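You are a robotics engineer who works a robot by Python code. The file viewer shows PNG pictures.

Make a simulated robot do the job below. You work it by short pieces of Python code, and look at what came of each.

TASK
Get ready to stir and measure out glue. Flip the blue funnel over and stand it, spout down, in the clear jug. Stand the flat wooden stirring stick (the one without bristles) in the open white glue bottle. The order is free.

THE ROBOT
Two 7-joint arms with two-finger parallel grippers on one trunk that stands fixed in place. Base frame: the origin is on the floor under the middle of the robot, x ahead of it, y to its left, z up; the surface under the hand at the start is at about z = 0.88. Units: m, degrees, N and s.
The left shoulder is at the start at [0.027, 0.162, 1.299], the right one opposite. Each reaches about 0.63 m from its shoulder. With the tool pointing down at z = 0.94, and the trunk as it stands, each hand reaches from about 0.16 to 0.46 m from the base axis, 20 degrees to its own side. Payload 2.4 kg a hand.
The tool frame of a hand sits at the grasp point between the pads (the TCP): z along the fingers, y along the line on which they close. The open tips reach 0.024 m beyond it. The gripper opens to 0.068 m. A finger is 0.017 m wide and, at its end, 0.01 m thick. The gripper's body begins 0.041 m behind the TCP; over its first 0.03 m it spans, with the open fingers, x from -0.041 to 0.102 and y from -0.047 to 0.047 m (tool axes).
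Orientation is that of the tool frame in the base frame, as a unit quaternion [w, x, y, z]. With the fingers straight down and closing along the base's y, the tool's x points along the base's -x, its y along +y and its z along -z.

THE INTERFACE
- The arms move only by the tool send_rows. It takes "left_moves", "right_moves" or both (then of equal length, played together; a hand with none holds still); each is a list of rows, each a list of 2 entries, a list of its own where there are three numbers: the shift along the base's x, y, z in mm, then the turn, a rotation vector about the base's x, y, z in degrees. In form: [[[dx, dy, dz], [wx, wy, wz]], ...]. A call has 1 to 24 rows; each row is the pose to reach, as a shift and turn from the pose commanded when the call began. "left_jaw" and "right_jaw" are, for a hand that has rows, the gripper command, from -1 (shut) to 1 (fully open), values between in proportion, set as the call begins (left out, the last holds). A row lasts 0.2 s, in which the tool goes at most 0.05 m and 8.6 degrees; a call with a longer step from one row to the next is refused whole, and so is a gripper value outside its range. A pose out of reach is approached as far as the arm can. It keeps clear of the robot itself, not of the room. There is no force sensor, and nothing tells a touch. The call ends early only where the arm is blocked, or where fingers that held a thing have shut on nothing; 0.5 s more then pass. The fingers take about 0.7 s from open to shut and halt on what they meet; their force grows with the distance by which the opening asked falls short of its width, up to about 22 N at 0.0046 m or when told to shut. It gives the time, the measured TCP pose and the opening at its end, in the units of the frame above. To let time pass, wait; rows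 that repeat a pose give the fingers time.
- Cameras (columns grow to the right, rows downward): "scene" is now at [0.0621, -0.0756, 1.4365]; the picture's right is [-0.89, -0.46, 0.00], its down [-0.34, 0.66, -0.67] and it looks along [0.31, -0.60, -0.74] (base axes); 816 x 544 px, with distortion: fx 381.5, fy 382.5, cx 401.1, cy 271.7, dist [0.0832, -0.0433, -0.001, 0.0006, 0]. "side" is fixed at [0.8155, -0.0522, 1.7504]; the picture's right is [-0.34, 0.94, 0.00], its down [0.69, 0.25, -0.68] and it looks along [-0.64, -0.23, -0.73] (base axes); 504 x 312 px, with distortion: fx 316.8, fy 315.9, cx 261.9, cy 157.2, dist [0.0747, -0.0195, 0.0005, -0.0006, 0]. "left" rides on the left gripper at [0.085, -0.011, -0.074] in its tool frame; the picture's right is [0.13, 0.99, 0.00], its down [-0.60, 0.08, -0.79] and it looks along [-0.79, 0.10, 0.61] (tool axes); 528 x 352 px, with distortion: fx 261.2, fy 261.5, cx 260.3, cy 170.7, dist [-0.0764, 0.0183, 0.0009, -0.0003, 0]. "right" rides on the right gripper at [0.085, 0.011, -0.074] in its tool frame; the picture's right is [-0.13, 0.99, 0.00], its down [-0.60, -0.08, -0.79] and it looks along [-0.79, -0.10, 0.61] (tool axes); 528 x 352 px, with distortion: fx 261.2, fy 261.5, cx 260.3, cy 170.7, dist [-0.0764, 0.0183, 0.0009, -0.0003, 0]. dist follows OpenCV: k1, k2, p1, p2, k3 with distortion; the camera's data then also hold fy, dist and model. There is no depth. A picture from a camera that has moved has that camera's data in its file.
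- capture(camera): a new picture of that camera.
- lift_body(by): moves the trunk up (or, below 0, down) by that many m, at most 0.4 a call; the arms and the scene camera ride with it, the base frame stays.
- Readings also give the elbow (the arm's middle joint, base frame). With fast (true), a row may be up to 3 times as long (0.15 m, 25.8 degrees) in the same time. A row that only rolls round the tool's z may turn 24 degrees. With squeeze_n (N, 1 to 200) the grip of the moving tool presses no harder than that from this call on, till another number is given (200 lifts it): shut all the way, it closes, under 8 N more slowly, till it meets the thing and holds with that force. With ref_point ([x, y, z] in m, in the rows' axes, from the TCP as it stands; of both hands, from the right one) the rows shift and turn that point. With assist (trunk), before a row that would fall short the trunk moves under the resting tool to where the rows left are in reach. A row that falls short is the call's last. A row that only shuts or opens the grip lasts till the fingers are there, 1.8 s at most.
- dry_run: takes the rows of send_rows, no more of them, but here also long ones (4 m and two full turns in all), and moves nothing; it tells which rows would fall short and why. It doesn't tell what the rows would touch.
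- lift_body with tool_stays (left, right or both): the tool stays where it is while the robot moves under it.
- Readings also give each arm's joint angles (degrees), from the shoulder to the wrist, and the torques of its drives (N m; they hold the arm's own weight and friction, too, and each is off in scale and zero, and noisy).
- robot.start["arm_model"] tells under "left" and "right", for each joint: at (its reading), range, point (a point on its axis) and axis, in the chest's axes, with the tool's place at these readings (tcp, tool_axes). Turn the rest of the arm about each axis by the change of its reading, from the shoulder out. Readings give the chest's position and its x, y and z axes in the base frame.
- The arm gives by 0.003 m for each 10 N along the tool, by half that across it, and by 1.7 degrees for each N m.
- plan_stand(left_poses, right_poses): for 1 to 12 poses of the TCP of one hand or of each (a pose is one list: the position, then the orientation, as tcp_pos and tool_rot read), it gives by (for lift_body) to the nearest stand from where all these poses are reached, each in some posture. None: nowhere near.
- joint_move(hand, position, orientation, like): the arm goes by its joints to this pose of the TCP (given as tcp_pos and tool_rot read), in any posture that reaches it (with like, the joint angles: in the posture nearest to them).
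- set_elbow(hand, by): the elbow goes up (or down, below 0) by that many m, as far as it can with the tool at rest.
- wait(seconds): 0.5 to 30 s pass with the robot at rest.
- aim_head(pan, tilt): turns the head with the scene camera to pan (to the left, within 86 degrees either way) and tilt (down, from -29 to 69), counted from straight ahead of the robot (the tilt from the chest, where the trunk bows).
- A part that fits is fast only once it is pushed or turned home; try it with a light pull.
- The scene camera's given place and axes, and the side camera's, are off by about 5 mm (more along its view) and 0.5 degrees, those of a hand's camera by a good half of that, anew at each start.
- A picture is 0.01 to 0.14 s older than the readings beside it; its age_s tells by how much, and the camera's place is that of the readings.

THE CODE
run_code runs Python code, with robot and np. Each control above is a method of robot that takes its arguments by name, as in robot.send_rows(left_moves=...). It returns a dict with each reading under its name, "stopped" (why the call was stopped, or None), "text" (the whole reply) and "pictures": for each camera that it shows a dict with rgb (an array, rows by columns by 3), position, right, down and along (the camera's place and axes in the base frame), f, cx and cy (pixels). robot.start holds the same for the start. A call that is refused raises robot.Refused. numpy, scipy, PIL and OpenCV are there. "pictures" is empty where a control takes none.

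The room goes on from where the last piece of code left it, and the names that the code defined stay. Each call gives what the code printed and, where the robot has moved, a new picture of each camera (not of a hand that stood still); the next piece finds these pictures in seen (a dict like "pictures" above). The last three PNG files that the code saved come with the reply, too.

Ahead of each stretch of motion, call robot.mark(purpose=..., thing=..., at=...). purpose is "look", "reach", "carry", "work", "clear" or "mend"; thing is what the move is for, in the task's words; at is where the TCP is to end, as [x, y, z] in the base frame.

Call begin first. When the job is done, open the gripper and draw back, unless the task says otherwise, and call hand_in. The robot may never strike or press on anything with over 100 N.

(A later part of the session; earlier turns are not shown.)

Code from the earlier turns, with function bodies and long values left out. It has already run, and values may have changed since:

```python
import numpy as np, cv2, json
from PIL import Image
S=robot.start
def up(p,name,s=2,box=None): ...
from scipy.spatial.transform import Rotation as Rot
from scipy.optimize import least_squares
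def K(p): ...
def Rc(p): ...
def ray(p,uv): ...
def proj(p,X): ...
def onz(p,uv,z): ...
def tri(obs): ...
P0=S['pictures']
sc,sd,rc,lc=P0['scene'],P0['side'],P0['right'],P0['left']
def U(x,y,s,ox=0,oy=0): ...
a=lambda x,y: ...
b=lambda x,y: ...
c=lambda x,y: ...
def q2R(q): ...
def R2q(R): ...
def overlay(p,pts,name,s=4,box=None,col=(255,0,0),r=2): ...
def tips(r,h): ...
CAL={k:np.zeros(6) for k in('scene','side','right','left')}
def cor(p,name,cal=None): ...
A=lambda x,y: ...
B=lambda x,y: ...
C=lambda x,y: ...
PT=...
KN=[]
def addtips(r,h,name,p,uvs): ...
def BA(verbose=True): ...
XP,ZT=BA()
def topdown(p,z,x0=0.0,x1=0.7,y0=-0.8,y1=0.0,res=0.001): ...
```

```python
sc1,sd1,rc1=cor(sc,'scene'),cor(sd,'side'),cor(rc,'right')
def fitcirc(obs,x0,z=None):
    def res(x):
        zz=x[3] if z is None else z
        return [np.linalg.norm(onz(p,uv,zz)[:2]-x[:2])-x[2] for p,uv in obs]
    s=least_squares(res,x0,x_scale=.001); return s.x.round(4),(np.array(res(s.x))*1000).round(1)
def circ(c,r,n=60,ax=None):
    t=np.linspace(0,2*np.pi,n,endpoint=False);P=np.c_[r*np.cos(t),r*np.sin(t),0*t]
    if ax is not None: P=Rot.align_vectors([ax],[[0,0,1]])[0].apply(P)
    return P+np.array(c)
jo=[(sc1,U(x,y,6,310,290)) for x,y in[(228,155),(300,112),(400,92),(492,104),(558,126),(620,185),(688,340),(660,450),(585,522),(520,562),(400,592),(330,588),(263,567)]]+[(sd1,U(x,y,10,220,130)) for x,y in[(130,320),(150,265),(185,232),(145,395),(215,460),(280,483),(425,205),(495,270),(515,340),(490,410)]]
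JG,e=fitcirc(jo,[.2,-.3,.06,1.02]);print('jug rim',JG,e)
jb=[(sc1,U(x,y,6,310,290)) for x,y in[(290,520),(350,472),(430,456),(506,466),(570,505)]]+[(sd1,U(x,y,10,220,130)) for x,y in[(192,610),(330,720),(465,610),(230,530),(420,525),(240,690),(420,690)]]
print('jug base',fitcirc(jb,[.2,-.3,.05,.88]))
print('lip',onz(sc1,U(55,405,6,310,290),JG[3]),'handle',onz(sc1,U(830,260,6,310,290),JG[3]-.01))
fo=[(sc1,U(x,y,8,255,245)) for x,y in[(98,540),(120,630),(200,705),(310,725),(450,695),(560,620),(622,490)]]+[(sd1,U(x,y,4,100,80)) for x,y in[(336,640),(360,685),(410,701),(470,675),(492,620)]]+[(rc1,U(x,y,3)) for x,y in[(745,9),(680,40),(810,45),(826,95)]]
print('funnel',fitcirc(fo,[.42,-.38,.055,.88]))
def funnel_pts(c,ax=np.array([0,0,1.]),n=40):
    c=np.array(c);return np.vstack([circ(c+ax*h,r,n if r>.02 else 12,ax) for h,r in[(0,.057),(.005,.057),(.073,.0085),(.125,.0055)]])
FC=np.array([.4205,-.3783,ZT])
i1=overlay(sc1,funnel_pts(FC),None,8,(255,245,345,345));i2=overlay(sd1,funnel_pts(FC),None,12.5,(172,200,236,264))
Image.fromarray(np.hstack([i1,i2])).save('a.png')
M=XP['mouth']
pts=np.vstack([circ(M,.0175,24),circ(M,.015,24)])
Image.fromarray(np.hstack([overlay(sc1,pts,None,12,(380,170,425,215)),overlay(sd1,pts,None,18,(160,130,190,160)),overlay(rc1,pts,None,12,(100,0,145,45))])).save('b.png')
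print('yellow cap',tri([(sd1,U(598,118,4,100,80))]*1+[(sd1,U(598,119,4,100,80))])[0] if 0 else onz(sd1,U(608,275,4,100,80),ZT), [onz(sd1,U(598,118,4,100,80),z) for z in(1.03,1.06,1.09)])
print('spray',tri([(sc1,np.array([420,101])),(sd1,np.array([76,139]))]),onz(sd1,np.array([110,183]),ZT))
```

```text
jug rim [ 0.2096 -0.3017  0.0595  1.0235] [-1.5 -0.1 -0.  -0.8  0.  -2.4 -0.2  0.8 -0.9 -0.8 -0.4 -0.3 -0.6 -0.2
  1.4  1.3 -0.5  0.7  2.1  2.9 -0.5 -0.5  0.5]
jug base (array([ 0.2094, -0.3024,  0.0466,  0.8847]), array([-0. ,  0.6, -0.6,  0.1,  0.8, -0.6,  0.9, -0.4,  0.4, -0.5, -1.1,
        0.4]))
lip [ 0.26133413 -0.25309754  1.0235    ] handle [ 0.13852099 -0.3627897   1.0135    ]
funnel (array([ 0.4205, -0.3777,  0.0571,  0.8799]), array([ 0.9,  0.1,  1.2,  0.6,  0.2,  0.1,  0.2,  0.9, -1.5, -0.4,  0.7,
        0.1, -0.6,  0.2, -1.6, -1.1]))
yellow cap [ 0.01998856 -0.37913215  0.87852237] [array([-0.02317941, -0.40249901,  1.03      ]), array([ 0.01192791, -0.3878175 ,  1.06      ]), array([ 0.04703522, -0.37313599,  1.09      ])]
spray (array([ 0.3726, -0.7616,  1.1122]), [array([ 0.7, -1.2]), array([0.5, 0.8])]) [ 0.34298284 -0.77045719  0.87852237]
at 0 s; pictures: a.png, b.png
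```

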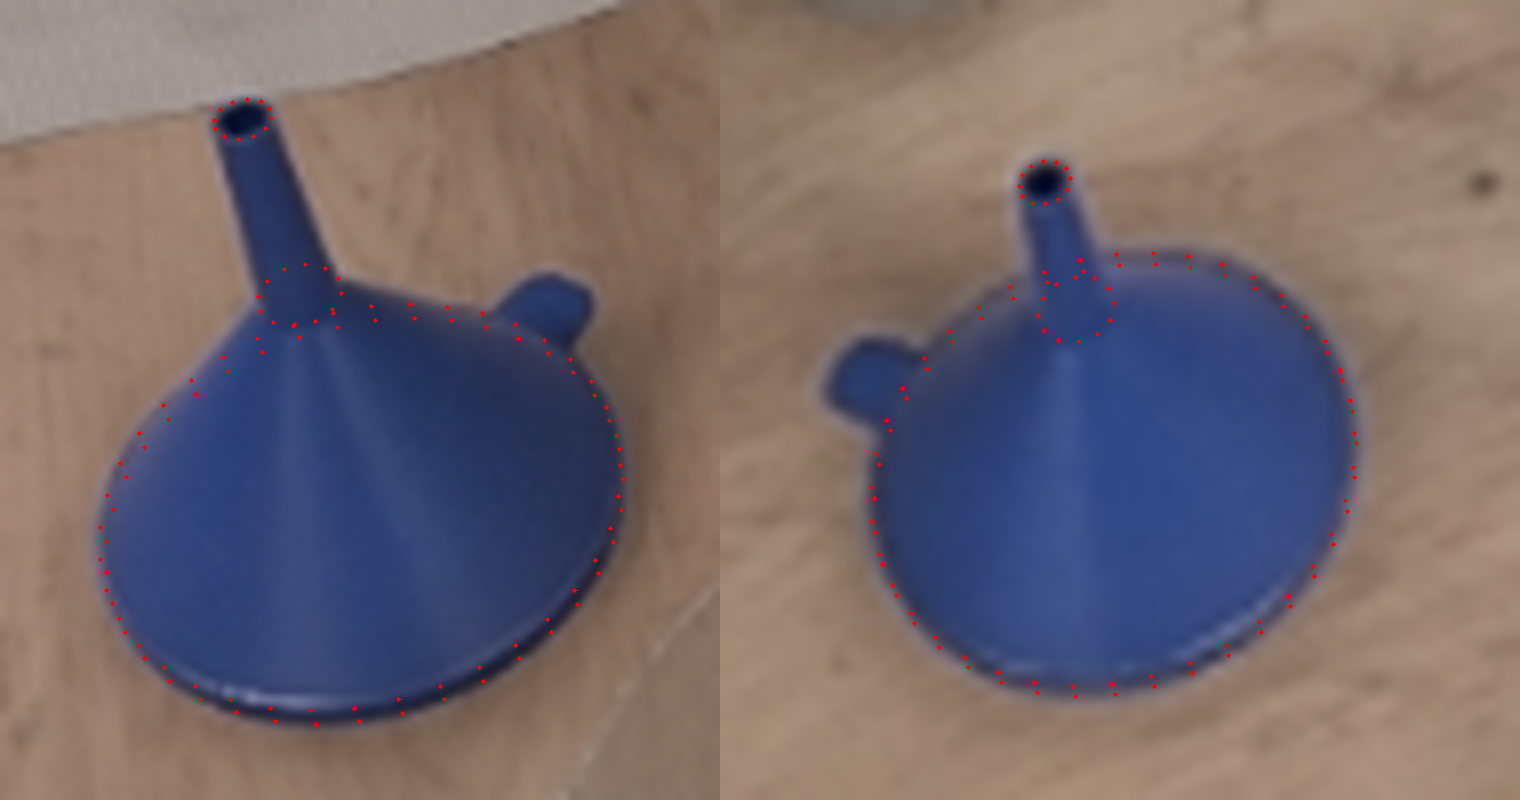

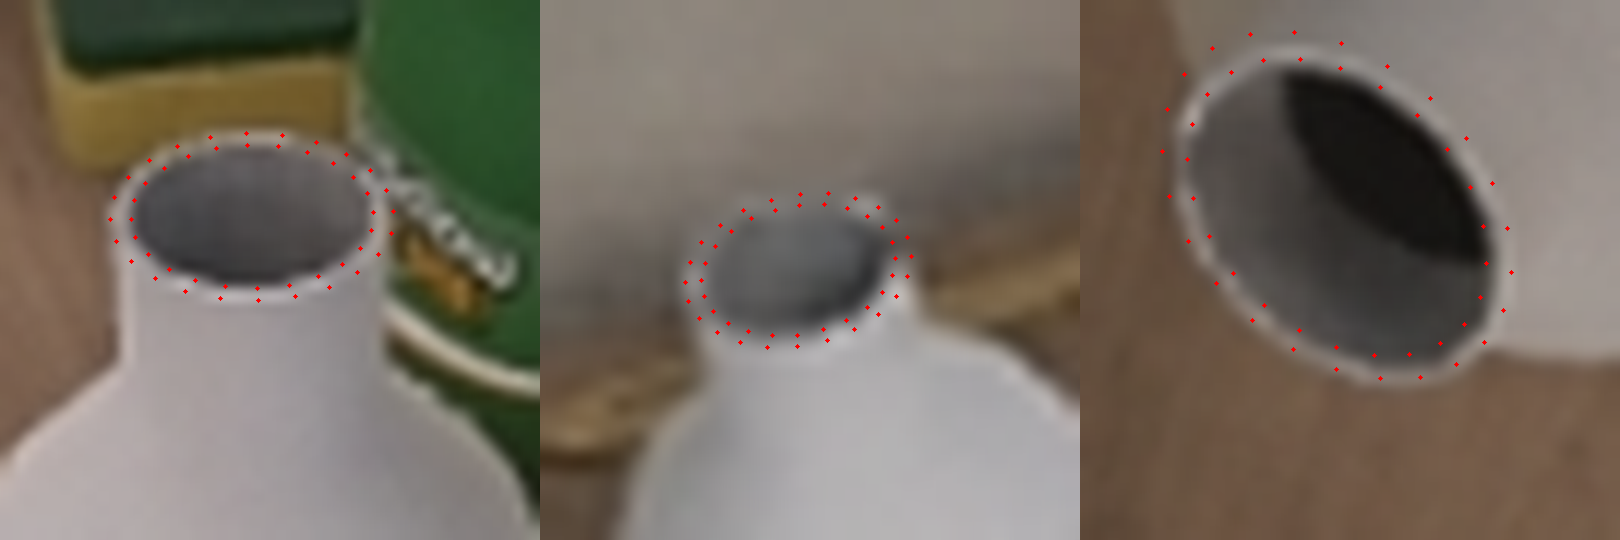

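```python
AM=S['arm_model']
def rv(ax,t):
    x,y,z=ax;Kx=np.array([[0,-z,y],[z,0,-x],[-y,x,0]]);return np.eye(3)+np.sin(t)*Kx+(1-np.cos(t))*Kx@Kx
MD={h:dict(at=np.array(AM[h]['at']),P=np.array(AM[h]['point']),A=np.array(AM[h]['axis'])/np.linalg.norm(AM[h]['axis'],axis=1)[:,None],tcp=np.array(AM[h]['tcp']),R=Rot.from_matrix(np.array(AM[h]['tool_axes']).T).as_matrix(),rg=np.array(AM[h]['range'])) for h in('left','right')}
CH=[np.array(S['chest position']),np.array(S['chest axes']).T]
def FK(h,q,ch=None):
    m=MD[h];ch=ch or CH;R=ch[1].copy();t=ch[0].copy();pts=[];axs=[]
    for i in range(7):
        pts.append(R@m['P'][i]+t);axs.append(R@m['A'][i])
        Ri=rv(m['A'][i],np.radians(q[i]-m['at'][i]));t=t+R@(m['P'][i]-Ri@m['P'][i]);R=R@Ri
    return R@m['tcp']+t,R@m['R'],np.array(pts),np.array(axs)
for h in MD:
    p,R,pts,_=FK(h,S[h+'_joint angles']);print(h,p.round(4),R.round(3).tolist(),pts[3].round(3),np.linalg.norm(pts[3]-pts[1]),np.linalg.norm(pts[5]-pts[3]))
    for q in([0,0,0,0,0,0,0],[0,0,0,90,0,0,0]):
        p,R,pts,_=FK(h,q);print(q,p.round(3),R.T.round(2).tolist(),pts[3].round(3))
r=robot.dry_run(right_moves=[[[120,-30,-250],[0,-20,0]],[[156,-48,-390],[0,-35,0]]])
print(r)
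```

```text
left [ 0.3564 -0.0052  1.4014] [[-1.0, -0.0, 0.004], [-0.0, 1.0, -0.002], [-0.004, -0.002, -1.0]] [0.201 0.111 1.457] 0.24055680974937318 0.22239822461537248
[0, 0, 0, 0, 0, 0, 0] [0.011 0.162 0.673] [[-1.0, 0.0, 0.03], [0.0, 1.0, -0.0], [-0.03, -0.0, -1.0]] [0.047 0.162 1.059]
[0, 0, 0, 90, 0, 0, 0] [0.433 0.162 1.023] [[-0.03, -0.0, -1.0], [0.0, 1.0, -0.0], [1.0, -0.0, -0.03]] [0.047 0.162 1.059]
right [ 0.2599 -0.3262  1.3722] [[-1.0, -0.001, 0.003], [-0.001, 1.0, -0.002], [-0.003, -0.002, -1.0]] [ 0.056 -0.347  1.451] 0.2406057189391138 0.2222620576072458
[0, 0, 0, 0, 0, 0, 0] [ 0.011 -0.162  0.673] [[-1.0, 0.0, 0.03], [0.0, 1.0, 0.0], [-0.03, 0.0, -1.0]] [ 0.047 -0.162  1.059]
[0, 0, 0, 90, 0, 0, 0] [ 0.433 -0.162  1.023] [[-0.03, 0.0, -1.0], [0.0, 1.0, 0.0], [1.0, 0.0, -0.03]] [ 0.047 -0.162  1.059]
{'stopped': None, 'text': 'right hand would fall short: row 2 (row 2: joint 1 at its end (1 is at the shoulder); short by 0.047 m and 5.0 degrees; another posture of the arm reaches the last pose; with assist the robot looks for a place from which the rows are in reach)', 'right hand would fall short': 'row 2 (row 2: joint 1 at its end (1 is at the shoulder); short by 0.047 m and 5.0 degrees; another posture of the arm reaches the last pose; with assist the robot looks for a place from which the rows are in reach)', 'pictures': {}}
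at 0 s; pictures: scene, side
```

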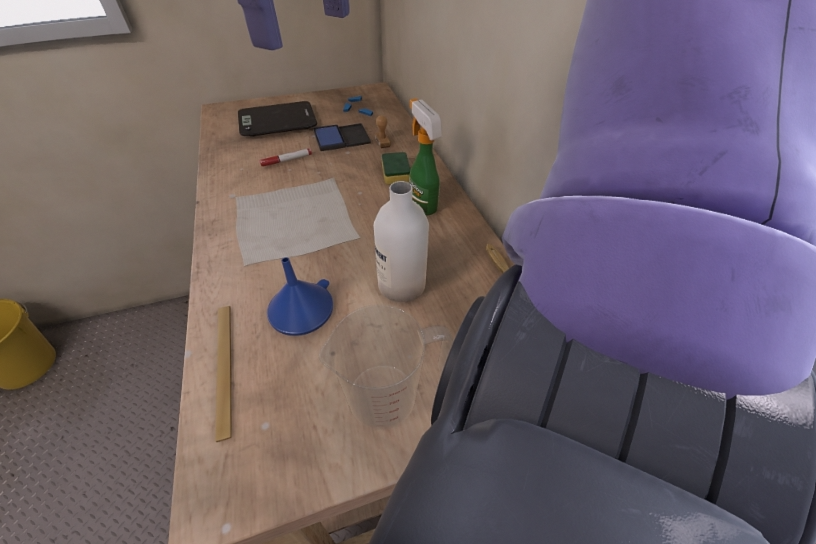

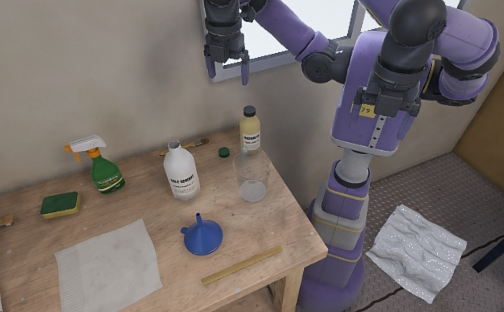

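```python
def rotlog(M):
    v=np.array([M[2,1]-M[1,2],M[0,2]-M[2,0],M[1,0]-M[0,1]])/2;s=np.linalg.norm(v);c=(np.trace(M)-1)/2
    return v*(np.arctan2(s,c)/s) if s>1e-9 else v
def IK(h,p,R,q0,ch=None,n=60,null=0.0,marg=3):
    m=MD[h];q=np.array(q0,float);lo,hi=m['rg'][:,0]+marg,m['rg'][:,1]-marg;mid=(lo+hi)/2;half=(hi-lo)/2
    for it in range(n):
        t,Rt,pts,ax=FK(h,q,ch);e=np.r_[p-t,.2*rotlog(R@Rt.T)]
        if np.linalg.norm(e)<2e-4 and(null==0 or it>n//2): return q,True
        J=np.vstack([np.cross(ax,t-pts).T,.2*ax.T]);w=np.ones(7)
        for k in range(2):
            Jw=J*w;Jp=Jw.T@np.linalg.inv(Jw@Jw.T+1e-4*np.eye(6));dq=Jp@e
            if null and it<n//2: dq+=w*((np.eye(7)-Jp@Jw)@(-null*((q-mid)/half)**3))
            bad=((q<=lo)&(dq<0))|((q>=hi)&(dq>0))
            if not bad.any():break
            w[bad]=0
        dq=np.degrees(dq);dq*=min(1,20/max(1e-9,np.abs(dq).max()));q=np.clip(q+dq,lo,hi)
    return q,np.linalg.norm(e)<1e-3
def frame(z,x):
    z=np.array(z,float);z/=np.linalg.norm(z);x=np.array(x,float);x=x-z*(x@z);x/=np.linalg.norm(x);return np.c_[x,np.cross(z,x),z]
def az(d): return np.array([np.cos(np.radians(d)),np.sin(np.radians(d)),0])
EZ=np.array([0,0,1.]);cs=lambda d:np.cos(np.radians(d));sn=lambda d:np.sin(np.radians(d))
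rng=np.random.default_rng(0)
def sols(h,p,R,ch=None,N=10):
    out=[];m=MD[h]
    for i in range(N):
        q0=np.array([rng.uniform(0,80),rng.uniform(10,60),rng.uniform(-70,70),60,rng.uniform(-140,140),rng.uniform(-80,80),rng.uniform(-150,150)])
        q,ok=IK(h,np.array(p),R,q0,ch,80,.5)
        if ok and not any(np.abs(q-o).max()<25 for o in out): out.append(q)
    return out
def show(name,h,p,R,ch=None):
    print(name)
    for q in sols(h,p,R,ch): print('   ',q.round(0),'elbow',FK(h,q,ch)[2][3].round(2))
G=np.array([.4205,-.378,.978])
for b_,d_ in[(25,-30),(45,-30),(45,-50)]:
  for s_ in(-1,1): show(f'pick b{b_} d{d_} s{s_}','right',G,frame(az(d_)*sn(b_)-EZ*cs(b_),s_*az(d_)))
for x_ in([0,0,1],[0,0,-1],[1,0,0],[-1,0,0]): show(f'ho {x_}','right',[.36,-.12,1.15],frame([.4,.9,.2],x_))
for x_ in([1,0,0],[-1,0,0]): show(f'L ho {x_}','left',[.36,0,1.18],frame([0,-1,0],x_))
for a_ in(70,90,110):
  for s_ in(1,-1): show(f'L fin {a_} {s_}','left',np.array([.21,-.302,1.045])+az(a_)*.06,frame(-az(a_)*sn(35)-EZ*cs(35),s_*az(a_-90)))
for x_ in(135,-45): show(f'stick {x_}','right',[.382,-.158,.903],frame(-EZ,az(x_)))
for x_ in(1,-1): show(f'ins {x_}','right',[.28,-.49,1.115],frame(az(-80),EZ*x_))
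```

```text
pick b25 d-30 s-1
    [ 80.  -2. 118.  66. 112.  42. 129.] elbow [ 0.26 -0.18  1.24]
    [ 29.  30.   1.  66.  18. -73.  18.] elbow [ 0.15 -0.28  1.13]
    [ 41.  52. -46.  66.  47. -59.  41.] elbow [ 0.14 -0.34  1.18]
    [  64.   57.  -90.   66. -117.   46. -127.] elbow [ 0.16 -0.35  1.23]
pick b25 d-30 s1
    [  54.   56.  -72.   66.   57.  -51. -131.] elbow [ 0.15 -0.35  1.21]
    [  58.   57.  -79.   66. -120.   49.   50.] elbow [ 0.16 -0.35  1.22]
    [ 68.  -5.  97.  66. -54. -53. 138.] elbow [ 0.25 -0.17  1.2 ]
    [ 72.  -5. 103.  66. 121.  50. -45.] elbow [ 0.25 -0.17  1.21]
pick b45 d-30 s-1
    [ 15.  29.   2.  79.   8. -53.  28.] elbow [ 0.1  -0.28  1.1 ]
    [ 21.  49. -29.  79.  16. -49.  57.] elbow [ 0.1  -0.34  1.15]
    [ 69. -12. 109.  79. 159.  41. 102.] elbow [ 0.25 -0.14  1.2 ]
pick b45 d-30 s1
    [ 42.  60. -68.  79.  20. -43. -99.] elbow [ 0.13 -0.36  1.2 ]
    [ 66. -13. 104.  79. -20. -42. 107.] elbow [ 0.24 -0.13  1.19]
    [  33.   58.  -54.   79. -161.   45.   73.] elbow [ 0.12 -0.35  1.18]
    [ 57. -14.  90.  79. 161.  45. -60.] elbow [ 0.22 -0.13  1.16]
pick b45 d-50 s-1
    [ 21.  24.  -2.  75. -11. -64.  52.] elbow [ 0.12 -0.26  1.1 ]
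    [  62.   54.  -95.   75. -154.   57.  -75.] elbow [ 0.17 -0.34  1.22]
    [  22.   14.   13.   75.  161.   61. -140.] elbow [ 0.13 -0.22  1.09]
    [ 27.  42. -32.  75.   5. -65.  74.] elbow [ 0.13 -0.31  1.14]
    [ 73. -15. 113.  75. 141.  20. 131.] elbow [ 0.25 -0.13  1.21]
pick b45 d-50 s1
    [ 82.  -9. 130.  75. -20. -14.  96.] elbow [ 0.26 -0.14  1.24]
    [ 41.  51. -61.  75.  16. -62. -90.] elbow [ 0.14 -0.33  1.18]
    [  54.   54.  -83.   75. -158.   59.  100.] elbow [ 0.16 -0.34  1.2 ]
    [ 34.  -8.  48.  75. 144.  48.  11.] elbow [ 0.17 -0.15  1.11]
ho [0, 0, 1]
    [  9.  40. -13.  99. -39.  51. -92.] elbow [ 0.08 -0.31  1.12]
    [  7.  22.   5.  99. 118. -65. 102.] elbow [ 0.07 -0.25  1.08]
ho [0, 0, -1]
    [ 16.  52. -31.  99. -15.  44.  70.] elbow [ 0.09 -0.34  1.15]
    [  8.  17.   9.  99. 113. -70. -76.] elbow [ 0.08 -0.24  1.08]
    [  53.   65.  -84.   99. -152.  -47. -144.] elbow [ 0.13 -0.37  1.22]
ho [1, 0, 0]
    [ 12.  48. -23.  99. -25.  46.  -7.] elbow [ 0.08 -0.33  1.14]
    [ 25.  59. -47.  99.   2.  43. -29.] elbow [ 0.1  -0.36  1.18]
    [ 14.  50. -26.  99. 159. -45. 169.] elbow [ 0.08 -0.34  1.14]
ho [-1, 0, 0]
    [   7.   19.    7.   99.  -65.   68. -162.] elbow [ 0.08 -0.24  1.08]
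    [  8.  19.   8.  99. 114. -69.  19.] elbow [ 0.08 -0.24  1.08]
    [  65.   65. -100.   99. -143.  -50.  -55.] elbow [ 0.14 -0.37  1.24]
    [ 51.  65. -82.  99.  28.  46. 132.] elbow [ 0.12 -0.37  1.22]
L ho [1, 0, 0]
    [ 47.  39. -53.  94. -39.  49.   9.] elbow [0.18 0.3  1.17]
    [ 100.   37. -132.   94. -136.  -51.  129.] elbow [0.23 0.29 1.31]
    [  29.   15.  -15.   94.  105.  -75. -153.] elbow [0.16 0.22 1.1 ]
L ho [-1, 0, 0]
    [  86.   44. -110.   94.   21.   44.  145.] elbow [0.22 0.31 1.27]
    [  32.   23.  -25.   94.  -66.   66. -156.] elbow [0.16 0.25 1.12]
    [ 31.  21. -21.  94. 111. -69.  25.] elbow [0.16 0.24 1.11]
L fin 70 1
    [ 68. -19. -94.  67. -96.  53.  61.] elbow [0.23 0.06 1.21]
    [  60.  -19.  -84.   67.   74.  -61. -121.] elbow [0.22 0.06 1.19]
L fin 70 -1
    [ 57. -19. -81.  67.  70. -64.  58.] elbow [0.21 0.06 1.18]
    [  69.  -19.  -95.   67.  -94.   52. -119.] elbow [0.23 0.06 1.21]
L fin 90 1
    [  62.  -15.  -93.   84. -125.   57.  101.] elbow [0.22 0.08 1.19]
    [ 57. -15. -89.  84.  52. -61. -83.] elbow [0.21 0.08 1.17]
L fin 90 -1
    [  69.  -16.  -99.   84. -120.   51.  -75.] elbow [0.23 0.07 1.21]
    [ 48. -16. -81.  84.  45. -68.  90.] elbow [0.19 0.07 1.15]
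L fin 110 1
    [  53.  -18.  -93.   90. -147.   71.  128.] elbow [0.2  0.06 1.16]
    [ 49. -18. -90.  90.  29. -73. -56.] elbow [0.19 0.06 1.15]
L fin 110 -1
    [ 32. -20. -78.  90.  17. -80. 108.] elbow [0.14 0.06 1.12]
stick 135
    [ 46.  26. -65.  61.  54. -73.  76.] elbow [ 0.19 -0.25  1.15]
stick -45
    [ 36. -20.  39.  61. 144.  82.  24.] elbow [ 0.18 -0.1   1.12]
    [  50.   28.  -73.   61.   59.  -70. -101.] elbow [ 0.2  -0.25  1.16]
    [  59.   29.  -91.   61. -108.   62.   82.] elbow [ 0.22 -0.25  1.18]
ins 1
    [ -4.  60. -13. 101. -33. -96. -79.] elbow [ 0.04 -0.37  1.17]
    [  21.   75.  -53.  101.  -15. -104.  -61.] elbow [ 0.07 -0.39  1.23]
    [  8.   5.  36. 101. 109.  47.  63.] elbow [ 0.08 -0.2   1.07]
    [  46.  -18.   83.  101. -107.   -0. -119.] elbow [ 0.19 -0.11  1.13]
    [ 46. -18.  83. 101.  61.  -0.  73.] elbow [ 0.19 -0.11  1.13]
    [  -2.   26.   18.  101.  -58.  -70. -105.] elbow [ 0.04 -0.27  1.09]
ins -1
    [ 46. -18.  83. 101. 153.   0. 161.] elbow [ 0.19 -0.11  1.13]
    [  2.  15.  27. 101. -65. -58.  69.] elbow [ 0.05 -0.23  1.07]
    [   3.   13.   28.  101.  114.   57. -112.] elbow [ 0.06 -0.23  1.07]
at 0 s; pictures: none, as the robot has not moved
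```

```python
OBS={'jug':([.21,-.302],.062,1.025),'lip':([.25,-.264],.018,1.025),'handle':([.145,-.36],.025,1.025),'bottle':([.2847,-.5107],.044,1.06),'neck':([.2847,-.5107],.018,1.10),'yellow':([.02,-.38],.04,1.075),'spray':([.36,-.77],.055,1.12)}
def toolpts(p,R):
    L=[([0,y,z],.011) for y in(-.04,.04) for z in(.014,-.01,-.035)]
    L+=[([x,y,z],.012) for x in(-.03,.03) for y in(-.04,.04) for z in(-.052,-.09)]
    L+=[([x,y,z],.012) for x in(.06,.095) for y in(-.03,.03) for z in(-.052,-.10)]+[([.11,0,-.085],.02),([0,0,-.12],.045)]
    return [(p+R@np.array(a),r) for a,r in L]
def armpts(h,q,ch=None):
    p,R,P,_=FK(h,q,ch)
    return toolpts(p,R)+[(P[1]+(P[3]-P[1])*t,.055) for t in(.5,.75,1)]+[(P[3]+(P[5]-P[3])*t,.048) for t in(.25,.5,.75,1)]
def clear(pts):
    out={}
    for n,(c,r,top) in OBS.items():
        d=[]
        for p,rr in pts:
            a_=np.linalg.norm(p[:2]-c)-r;b_=p[2]-top
            d.append((np.hypot(max(a_,0),max(b_,0)) if max(a_,b_)>0 else max(a_,b_))-rr)
        out[n]=min(d)
    out['wall']=min((p[0]+p[1]+.565)/1.414-rr for p,rr in pts)
    k=min(out,key=out.get);return k,round(out[k],3)
b_,d_=25,-30
Rg=frame(az(d_)*sn(b_)-EZ*cs(b_),-az(d_))
G=np.array([.4205,-.378,.982]);PG=G-Rg[:,2]*.075
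qg,ok=IK('right',G,Rg,[41,52,-46,66,47,-59,41]);print(qg.round(),ok,clear(armpts('right',qg)))
qp,ok=IK('right',PG,Rg,qg);print(PG,qp.round(),ok,clear(armpts('right',qp)))
q0=np.array(S['right_joint angles'])
for t in np.linspace(0,1,11):
    q=q0+(qp-q0)*t;p,R,P,_=FK('right',q);print(p.round(3),R[:,2].round(2),P[3].round(2),clear(armpts('right',q)))
def row(p0,R0,p,R): return [((p-p0)*1000).tolist(),np.degrees(Rot.from_matrix(R@R0.T).as_rotvec()).tolist()]
pR,RR=np.array(S['right_tcp_pos']),q2R(S['right_tool_rot']).as_matrix()
print(robot.dry_run(right_moves=[row(pR,RR,PG,Rg),row(pR,RR,G,Rg)])['text'])
```

```text
[ 41.  52. -46.  67.  47. -59.  41.] True ('jug', np.float64(0.011))
[ 0.39305014 -0.36215182  1.04997308] [ 39.  65. -43.  91.  51. -72.  51.] True ('jug', np.float64(0.025))
[ 0.26  -0.326  1.372] [ 0. -0. -1.] [ 0.06 -0.35  1.45] ('wall', np.float64(0.139))
[ 0.263 -0.366  1.345] [ 0.05 -0.01 -1.  ] [ 0.05 -0.36  1.43] ('wall', np.float64(0.121))
[ 0.266 -0.4    1.313] [ 0.09 -0.03 -1.  ] [ 0.04 -0.38  1.41] ('wall', np.float64(0.107))
[ 0.27  -0.427  1.277] [ 0.11 -0.06 -0.99] [ 0.04 -0.39  1.38] ('wall', np.float64(0.098))
[ 0.276 -0.445  1.237] [ 0.12 -0.08 -0.99] [ 0.04 -0.4   1.35] ('wall', np.float64(0.093))
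[ 0.285 -0.454  1.198] [ 0.14 -0.11 -0.98] [ 0.05 -0.4   1.33] ('neck', np.float64(0.074))
[ 0.299 -0.454  1.159] [ 0.15 -0.14 -0.98] [ 0.05 -0.4   1.3 ] ('neck', np.float64(0.035))
[ 0.317 -0.444  1.123] [ 0.18 -0.17 -0.97] [ 0.07 -0.4   1.28] ('neck', np.float64(0.008))
[ 0.339 -0.425  1.092] [ 0.22 -0.19 -0.96] [ 0.08 -0.39  1.25] ('bottle', np.float64(0.015))
[ 0.365 -0.398  1.068] [ 0.29 -0.21 -0.94] [ 0.1  -0.38  1.23] ('bottle', np.float64(0.044))
[ 0.393 -0.362  1.05 ] [ 0.37 -0.21 -0.91] [ 0.11 -0.37  1.22] ('jug', np.float64(0.025))
right hand would fall short: row 2 (row 2: joint 1, 2 at its end (1 is at the shoulder); short by 0.039 m and 0.0 degrees; another posture of the arm reaches the last pose; with assist the robot looks for a place from which the rows are in reach)
at 0 s; pictures: scene, side
```

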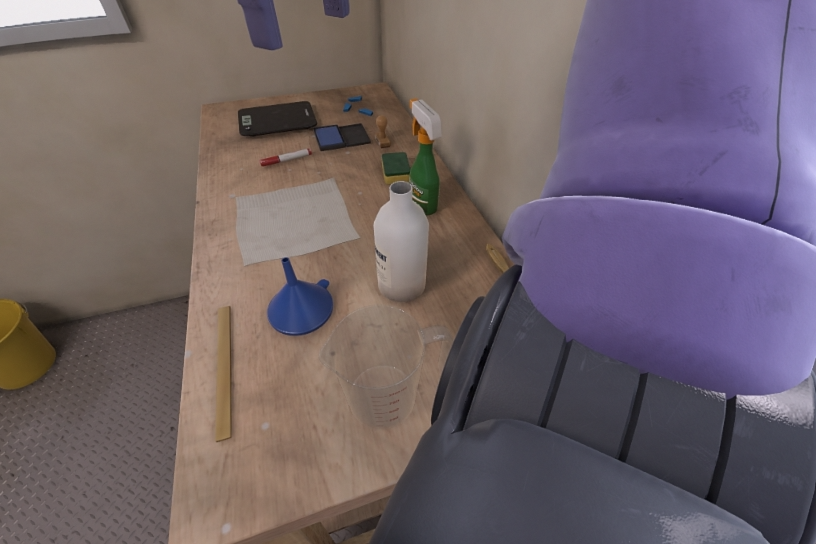

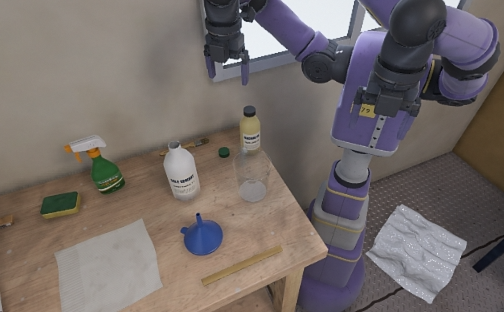

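```python
b_,d_=20,-60
Rg=frame(az(d_)*sn(b_)-EZ*cs(b_),-az(d_))
G=np.array([.4205,-.378,.982]);PG=np.array([.385,-.315,1.14])
qg,ok=IK('right',G,Rg,[41,42,-36,66,37,-69,61]);print(qg.round(),ok,clear(armpts('right',qg)))
qp,ok=IK('right',PG,Rg,[50,68,-55,110,65,-80,75]);print(PG,qp.round(),ok,clear(armpts('right',qp)))
for t in np.linspace(0,1,11):
    q=q0+(qp-q0)*t;p,R,P,_=FK('right',q);print(p.round(3),R[:,2].round(2),P[3].round(2),clear(armpts('right',q)))
from scipy.spatial.transform import Slerp
def slerp(R0,R1,t): return Rot.from_rotvec(Rot.from_matrix(R1@R0.T).as_rotvec()*t).as_matrix()@R0
def sim(h,q,poses,every=1,ch=None,null=0.0):
    for i,(p,R) in enumerate(poses):
        q,ok=IK(h,p,R,q,ch,30,null)
        if i%every==0 or i==len(poses)-1 or not ok: print(h[0],np.round(p,3),q.round(),ok,FK(h,q,ch)[2][3].round(2),clear(armpts(h,q,ch)))
    return q
def line(p0,R0,p1,R1,n): return [(p0+(p1-p0)*t,slerp(R0,R1,t)) for t in np.linspace(0,1,n+1)[1:]]
q=sim('right',qp,line(PG,Rg,G,Rg,6),3)
mz,me=62,10
m_=az(mz)*cs(me)+EZ*sn(me)
RH=frame(az(mz)*cs(me+b_)+EZ*sn(me+b_),-EZ);PH=np.array([.37,-.2,1.23])
q=sim('right',q,line(G,Rg,G+[0,.03,.1],Rg,3)+line(G+[0,.03,.1],Rg,PH,RH,16),3)
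MC=PH+m_*.103; r_=az(mz+90)
print('mouth',MC)
zl=-m_*cs(35.5)-r_*sn(35.5);RL=frame(zl,np.cross(-m_,r_));PL=MC+r_*.056-zl*.008
pL,RL0=np.array(S['left_tcp_pos']),q2R(S['left_tool_rot']).as_matrix()
print(zl,RL[:,0])
ql=sim('left',S['left_joint angles'],line(pL,RL0,PL-zl*.06,RL,16)+line(PL-zl*.06,RL,PL,RL,2),3)
for a_ in (90,):
    RF=frame(-az(a_)*sn(35)-EZ*cs(35),az(a_-90));PF=np.array([.21,-.302,1.05])+az(a_)*.06
    sim('left',ql,line(PL,RL,PF+[0,0,.13],RF,16)+line(PF+[0,0,.13],RF,PF,RF,4),3)
    print(robot.dry_run(left_moves=[row(pL,RL0,*x) for x in[(PL-zl*.06,RL),(PL,RL),(PF+[0,0,.13],RF),(PF,RF)]])['text'])
```

```text
[ 45.  41. -37.  55.  35. -75.  63.] True ('jug', np.float64(0.053))
[ 0.385 -0.315  1.14 ] [  65.   59.  -54.   97.   57. -103.   87.] True ('jug', np.float64(0.122))
[ 0.26  -0.326  1.372] [ 0. -0. -1.] [ 0.06 -0.35  1.45] ('wall', np.float64(0.139))
[ 0.25  -0.367  1.348] [ 0.02 -0.   -1.  ] [ 0.04 -0.37  1.43] ('wall', np.float64(0.116))
[ 0.243 -0.397  1.318] [ 0.02 -0.   -1.  ] [ 0.03 -0.38  1.4 ] ('wall', np.float64(0.099))
[ 0.241 -0.417  1.283] [ 0.01  0.   -1.  ] [ 0.03 -0.39  1.37] ('wall', np.float64(0.09))
[ 0.245 -0.427  1.246] [ 0.  0. -1.] [ 0.04 -0.4   1.34] ('wall', np.float64(0.088))
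[ 0.256 -0.427  1.212] [-0.01 -0.01 -1.  ] [ 0.05 -0.4   1.32] ('wall', np.float64(0.093))
[ 0.274 -0.417  1.181] [-0.02 -0.04 -1.  ] [ 0.06 -0.4   1.29] ('neck', np.float64(0.082))
[ 0.297 -0.4    1.158] [-0.01 -0.08 -1.  ] [ 0.08 -0.4   1.27] ('neck', np.float64(0.074))
[ 0.325 -0.377  1.143] [ 0.02 -0.14 -0.99] [ 0.11 -0.39  1.26] ('bottle', np.float64(0.087))
[ 0.355 -0.348  1.137] [ 0.08 -0.22 -0.97] [ 0.13 -0.37  1.25] ('bottle', np.float64(0.108))
[ 0.385 -0.315  1.14 ] [ 0.17 -0.3  -0.94] [ 0.16 -0.36  1.25] ('jug', np.float64(0.122))
r [ 0.391 -0.326  1.114] [ 62.  59. -55.  93.  55. -98.  85.] True [ 0.16 -0.36  1.24] ('lip', np.float64(0.102))
r [ 0.409 -0.357  1.035] [ 55.  54. -59.  75.  51. -81.  78.] True [ 0.16 -0.34  1.22] ('jug', np.float64(0.053))
r [ 0.42  -0.378  0.982] [ 54.  47. -60.  55.  49. -69.  70.] True [ 0.18 -0.32  1.2 ] ('jug', np.float64(0.052))
r [ 0.42  -0.368  1.015] [ 56.  50. -59.  65.  50. -76.  74.] True [ 0.17 -0.33  1.21] ('jug', np.float64(0.058))
r [ 0.417 -0.339  1.091] [ 58.  60. -56.  88.  52. -83.  80.] True [ 0.15 -0.36  1.23] ('lip', np.float64(0.083))
r [ 0.408 -0.311  1.119] [ 47.  75. -53. 112.  43. -57.  86.] True [ 0.1  -0.39  1.25] ('lip', np.float64(0.064))
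r [ 0.398 -0.283  1.147] [ 34.  87. -52. 121.  11. -28. 110.] True [ 0.06 -0.4   1.28] ('lip', np.float64(0.056))
r [ 0.389 -0.256  1.174] [-18.  75.   0. 118. -72.  -9. 169.] True [ 0.03 -0.39  1.23] ('lip', np.float64(0.043))
r [ 0.379 -0.228  1.202] [ -1.  30.  18. 107. -58.  43. 123.] True [ 0.04 -0.29  1.1 ] ('yellow', np.float64(0.002))
r [ 0.37 -0.2   1.23] [ 14.  23.  17.  93. -46.  69. 103.] True [ 0.1  -0.26  1.09] ('jug', np.float64(0.033))
mouth [ 0.41762094 -0.11043804  1.24788576]
[ 0.13633273 -0.98052435 -0.14136968] [ 0.08152288  0.15332224 -0.98480775]
l [ 0.362 -0.009  1.391] [ 137.    1. -106.   47.  -47.  105. -136.] True [0.2  0.14 1.46] ('lip', np.float64(0.407))
l [ 0.361 -0.01   1.364] [ 137.   18. -103.   80.  -54.   79. -137.] True [0.2  0.21 1.46] ('lip', np.float64(0.387))
l [ 0.361 -0.012  1.337] [ 132.   32. -101.  101.  -64.   57. -143.] True [0.2  0.27 1.44] ('lip', np.float64(0.367))
l [ 0.36  -0.014  1.311] [ 122.   42. -101.  113.  -75.   37. -154.] True [0.2  0.3  1.39] ('lip', np.float64(0.346))
l [ 0.359 -0.016  1.284] [  93.   48.  -80.  119.  -90.   30. -169.] False [0.21 0.32 1.31] ('lip', np.float64(0.321))
l [ 0.359 -0.016  1.275] [ 106.   51. -101.  121.  -92.   11. -169.] False [0.19 0.33 1.34] ('lip', np.float64(0.322))
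l [ 0.359 -0.017  1.257] [ 124.   36. -139.  109. -121.  -34. -145.] True [0.21 0.29 1.39] ('lip', np.float64(0.305))
l [ 0.367 -0.076  1.249] [ 116.   27. -129.  103. -113.  -28. -151.] True [0.24 0.25 1.38] ('lip', np.float64(0.265))
l [ 0.357 -0.087  1.245] [ 117.   24. -129.  103. -115.  -27. -153.] True [0.24 0.24 1.38] ('lip', np.float64(0.251))
l [ 0.328 -0.118  1.232] [ 120.   16. -130.  103. -122.  -24. -158.] True [0.24 0.21 1.4 ] ('lip', np.float64(0.214))
l [ 0.298 -0.149  1.219] [ 124.    7. -130.  103. -127.  -21. -162.] True [0.24 0.17 1.41] ('lip', np.float64(0.182))
l [ 0.269 -0.18   1.206] [ 130.   -5. -130.  101. -132.  -17. -163.] True [0.22 0.12 1.43] ('jug', np.float64(0.154))
l [ 0.239 -0.211  1.193] [ 139.  -19. -129.   98. -135.  -17. -162.] True [0.19 0.07 1.45] ('jug', np.float64(0.13))
l [ 0.23  -0.221  1.189] [ 138.  -20. -125.   96. -161.  -13. -139.] False [0.19 0.06 1.45] ('jug', np.float64(0.124))
l [ 0.22  -0.232  1.184] [ 137.  -20. -122.   97. -161.  -11. -127.] False [0.19 0.06 1.44] ('jug', np.float64(0.127))
l [ 0.21  -0.242  1.18 ] [ 138.  -20. -121.   99. -161.   -9. -131.] False [0.19 0.06 1.45] ('jug', np.float64(0.124))
l [ 0.21  -0.242  1.148] [ 130.  -20. -124.  101. -161.   -2. -137.] False [0.21 0.06 1.42] ('jug', np.float64(0.091))
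l [ 0.21  -0.242  1.115] [ 119.  -20. -125.  104. -156.   10. -169.] False [0.23 0.06 1.39] ('jug', np.float64(0.057))
l [ 0.21  -0.242  1.082] [ 111.  -20. -127.  102. -161.   13. -169.] False [0.24 0.06 1.36] ('jug', np.float64(0.037))
l [ 0.21  -0.242  1.05 ] [ 102.  -20. -130.   98. -161.   15. -169.] False [0.24 0.06 1.32] ('jug', np.float64(0.033))
left hand would fall short: row 1, 2, 3 (row 1: joint 7 at its end (1 is at the shoulder); short by 0.026 m and 23.0 degrees; another posture of the arm reaches the last pose; with assist the robot looks for a place from which the rows are in reach)
at 0 s; pictures: scene, side
```

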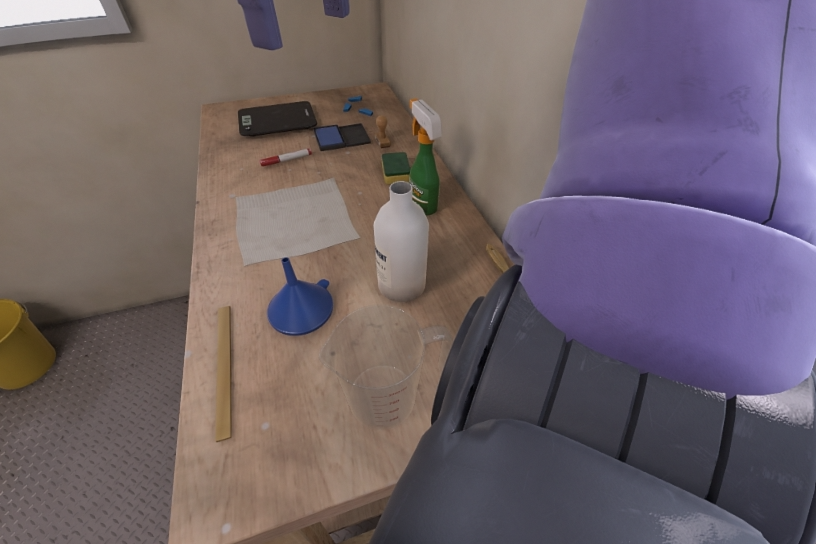

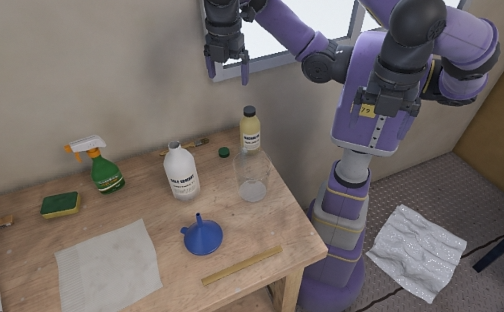

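```python
def st(r,h=None):
    print('t',r['time'],'stopped',r['stopped'],'chest',r['chest position'])
    for k in([h] if h else('left','right')):
        print(k,r[k+'_tcp_pos'],r[k+'_tool_rot'],'w',r[k+'_grip_width'],r[k+'_joint angles'],'elbow',r[k+'_elbow'])
    global last,CH; last=r; CH=[np.array(r['chest position']),np.array(r['chest axes']).T]
def pose(r,h): return np.array(r[h+'_tcp_pos']),q2R(r[h+'_tool_rot']).as_matrix()
def quat(R): return [float(v) for v in R2q(Rot.from_matrix(R))]
PG=G-Rg[:,2]*.145
qp,ok=IK('right',PG,Rg,[58,54,-45,95,50,-98,80]);print(PG,qp.round())
print([clear(armpts('right',q0+(qp-q0)*t)) for t in np.linspace(.4,1,7)])
robot.mark(purpose='reach',thing='blue funnel',at=G.tolist())
r=robot.joint_move(hand='right',position=PG.tolist(),orientation=quat(Rg),like=qp.tolist());print(r['text']);st(r,'right')
```

```text
[ 0.39570354 -0.33505127  1.11825543] [  57.   56.  -46.   90.   51. -101.   80.]
[('wall', np.float64(0.09)), ('neck', np.float64(0.095)), ('neck', np.float64(0.065)), ('neck', np.float64(0.051)), ('bottle', np.float64(0.063)), ('bottle', np.float64(0.084)), ('lip', np.float64(0.108))]
time: 3.0
left_tcp_pos: [0.3622, -0.0081, 1.4]
left_tool_rot: [-0.001, 0.0, 1.0, 0.001]
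left_grip_width: 0.0679
left_joint angles: [136.1, -6.4, -107.7, 33.2, -46.4, 115.0, -137.6]
left_joint torques: [7.73, 2.64, 1.36, -1.54, 0.0, 0.01, -0.05]
left_elbow: [0.2002, 0.1109, 1.4604]
right_tcp_pos: [0.3951, -0.335, 1.1187]
right_tool_rot: [0.149, 0.491, 0.854, -0.086]
right_grip_width: 0.0681
right_joint angles: [55.5, 56.8, -43.6, 92.2, 50.7, -102.2, 80.0]
right_joint torques: [7.05, 3.3, 3.82, 0.33, -0.17, 0.16, 0.06]
right_elbow: [0.1564, -0.3533, 1.2281]
trunk travel left (down, up): [-0.512, 0.337]
chest position: [0.0128, -0.0027, 1.2996]
chest axes: [[0.9995, 0.0001, -0.0313], [0.0, 1.0, 0.0022], [0.0313, -0.0022, 0.9995]]
head pan, tilt: [-62.5, 47.5]
t 3.0 stopped None chest [0.0128, -0.0027, 1.2996]
right [0.3951, -0.335, 1.1187] [0.149, 0.491, 0.854, -0.086] w 0.0681 [55.5, 56.8, -43.6, 92.2, 50.7, -102.2, 80.0] elbow [0.1564, -0.3533, 1.2281]
at 3 s; pictures: scene, right, side
```

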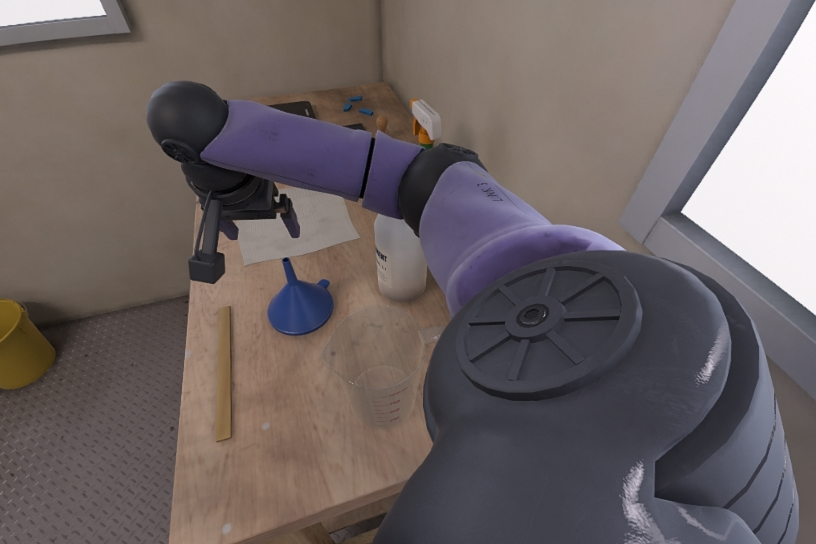

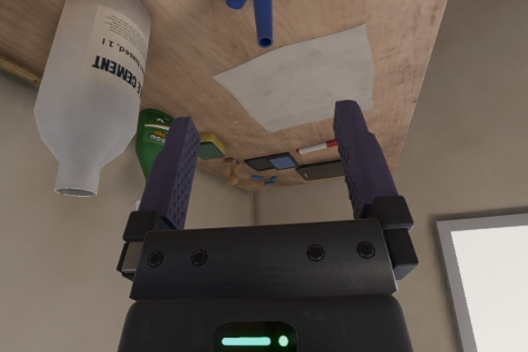

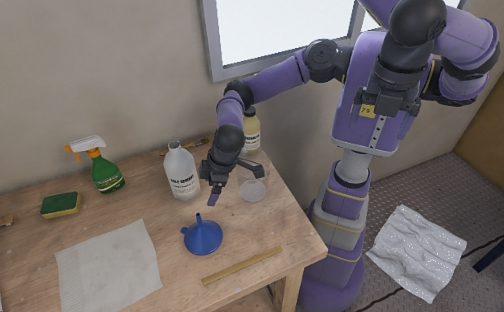

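```python
P1=dict(seen);r1=r
rr=cor(P1['right'],'right')
pts=np.vstack([np.array(list(XP.values())),circ(XP['mouth'],.017,24),funnel_pts(FC)])
overlay(rr,pts,'a.png',4,(20,0,400,220))
overlay(cor(P1['scene'],'scene'),tips(r1,'right'),'b.png',8,(180,180,320,290))
overlay(cor(P1['side'],'side'),tips(r1,'right'),'c.png',10,(180,150,270,240));
```

```text
at 3 s; pictures: a.png, b.png, c.png
```

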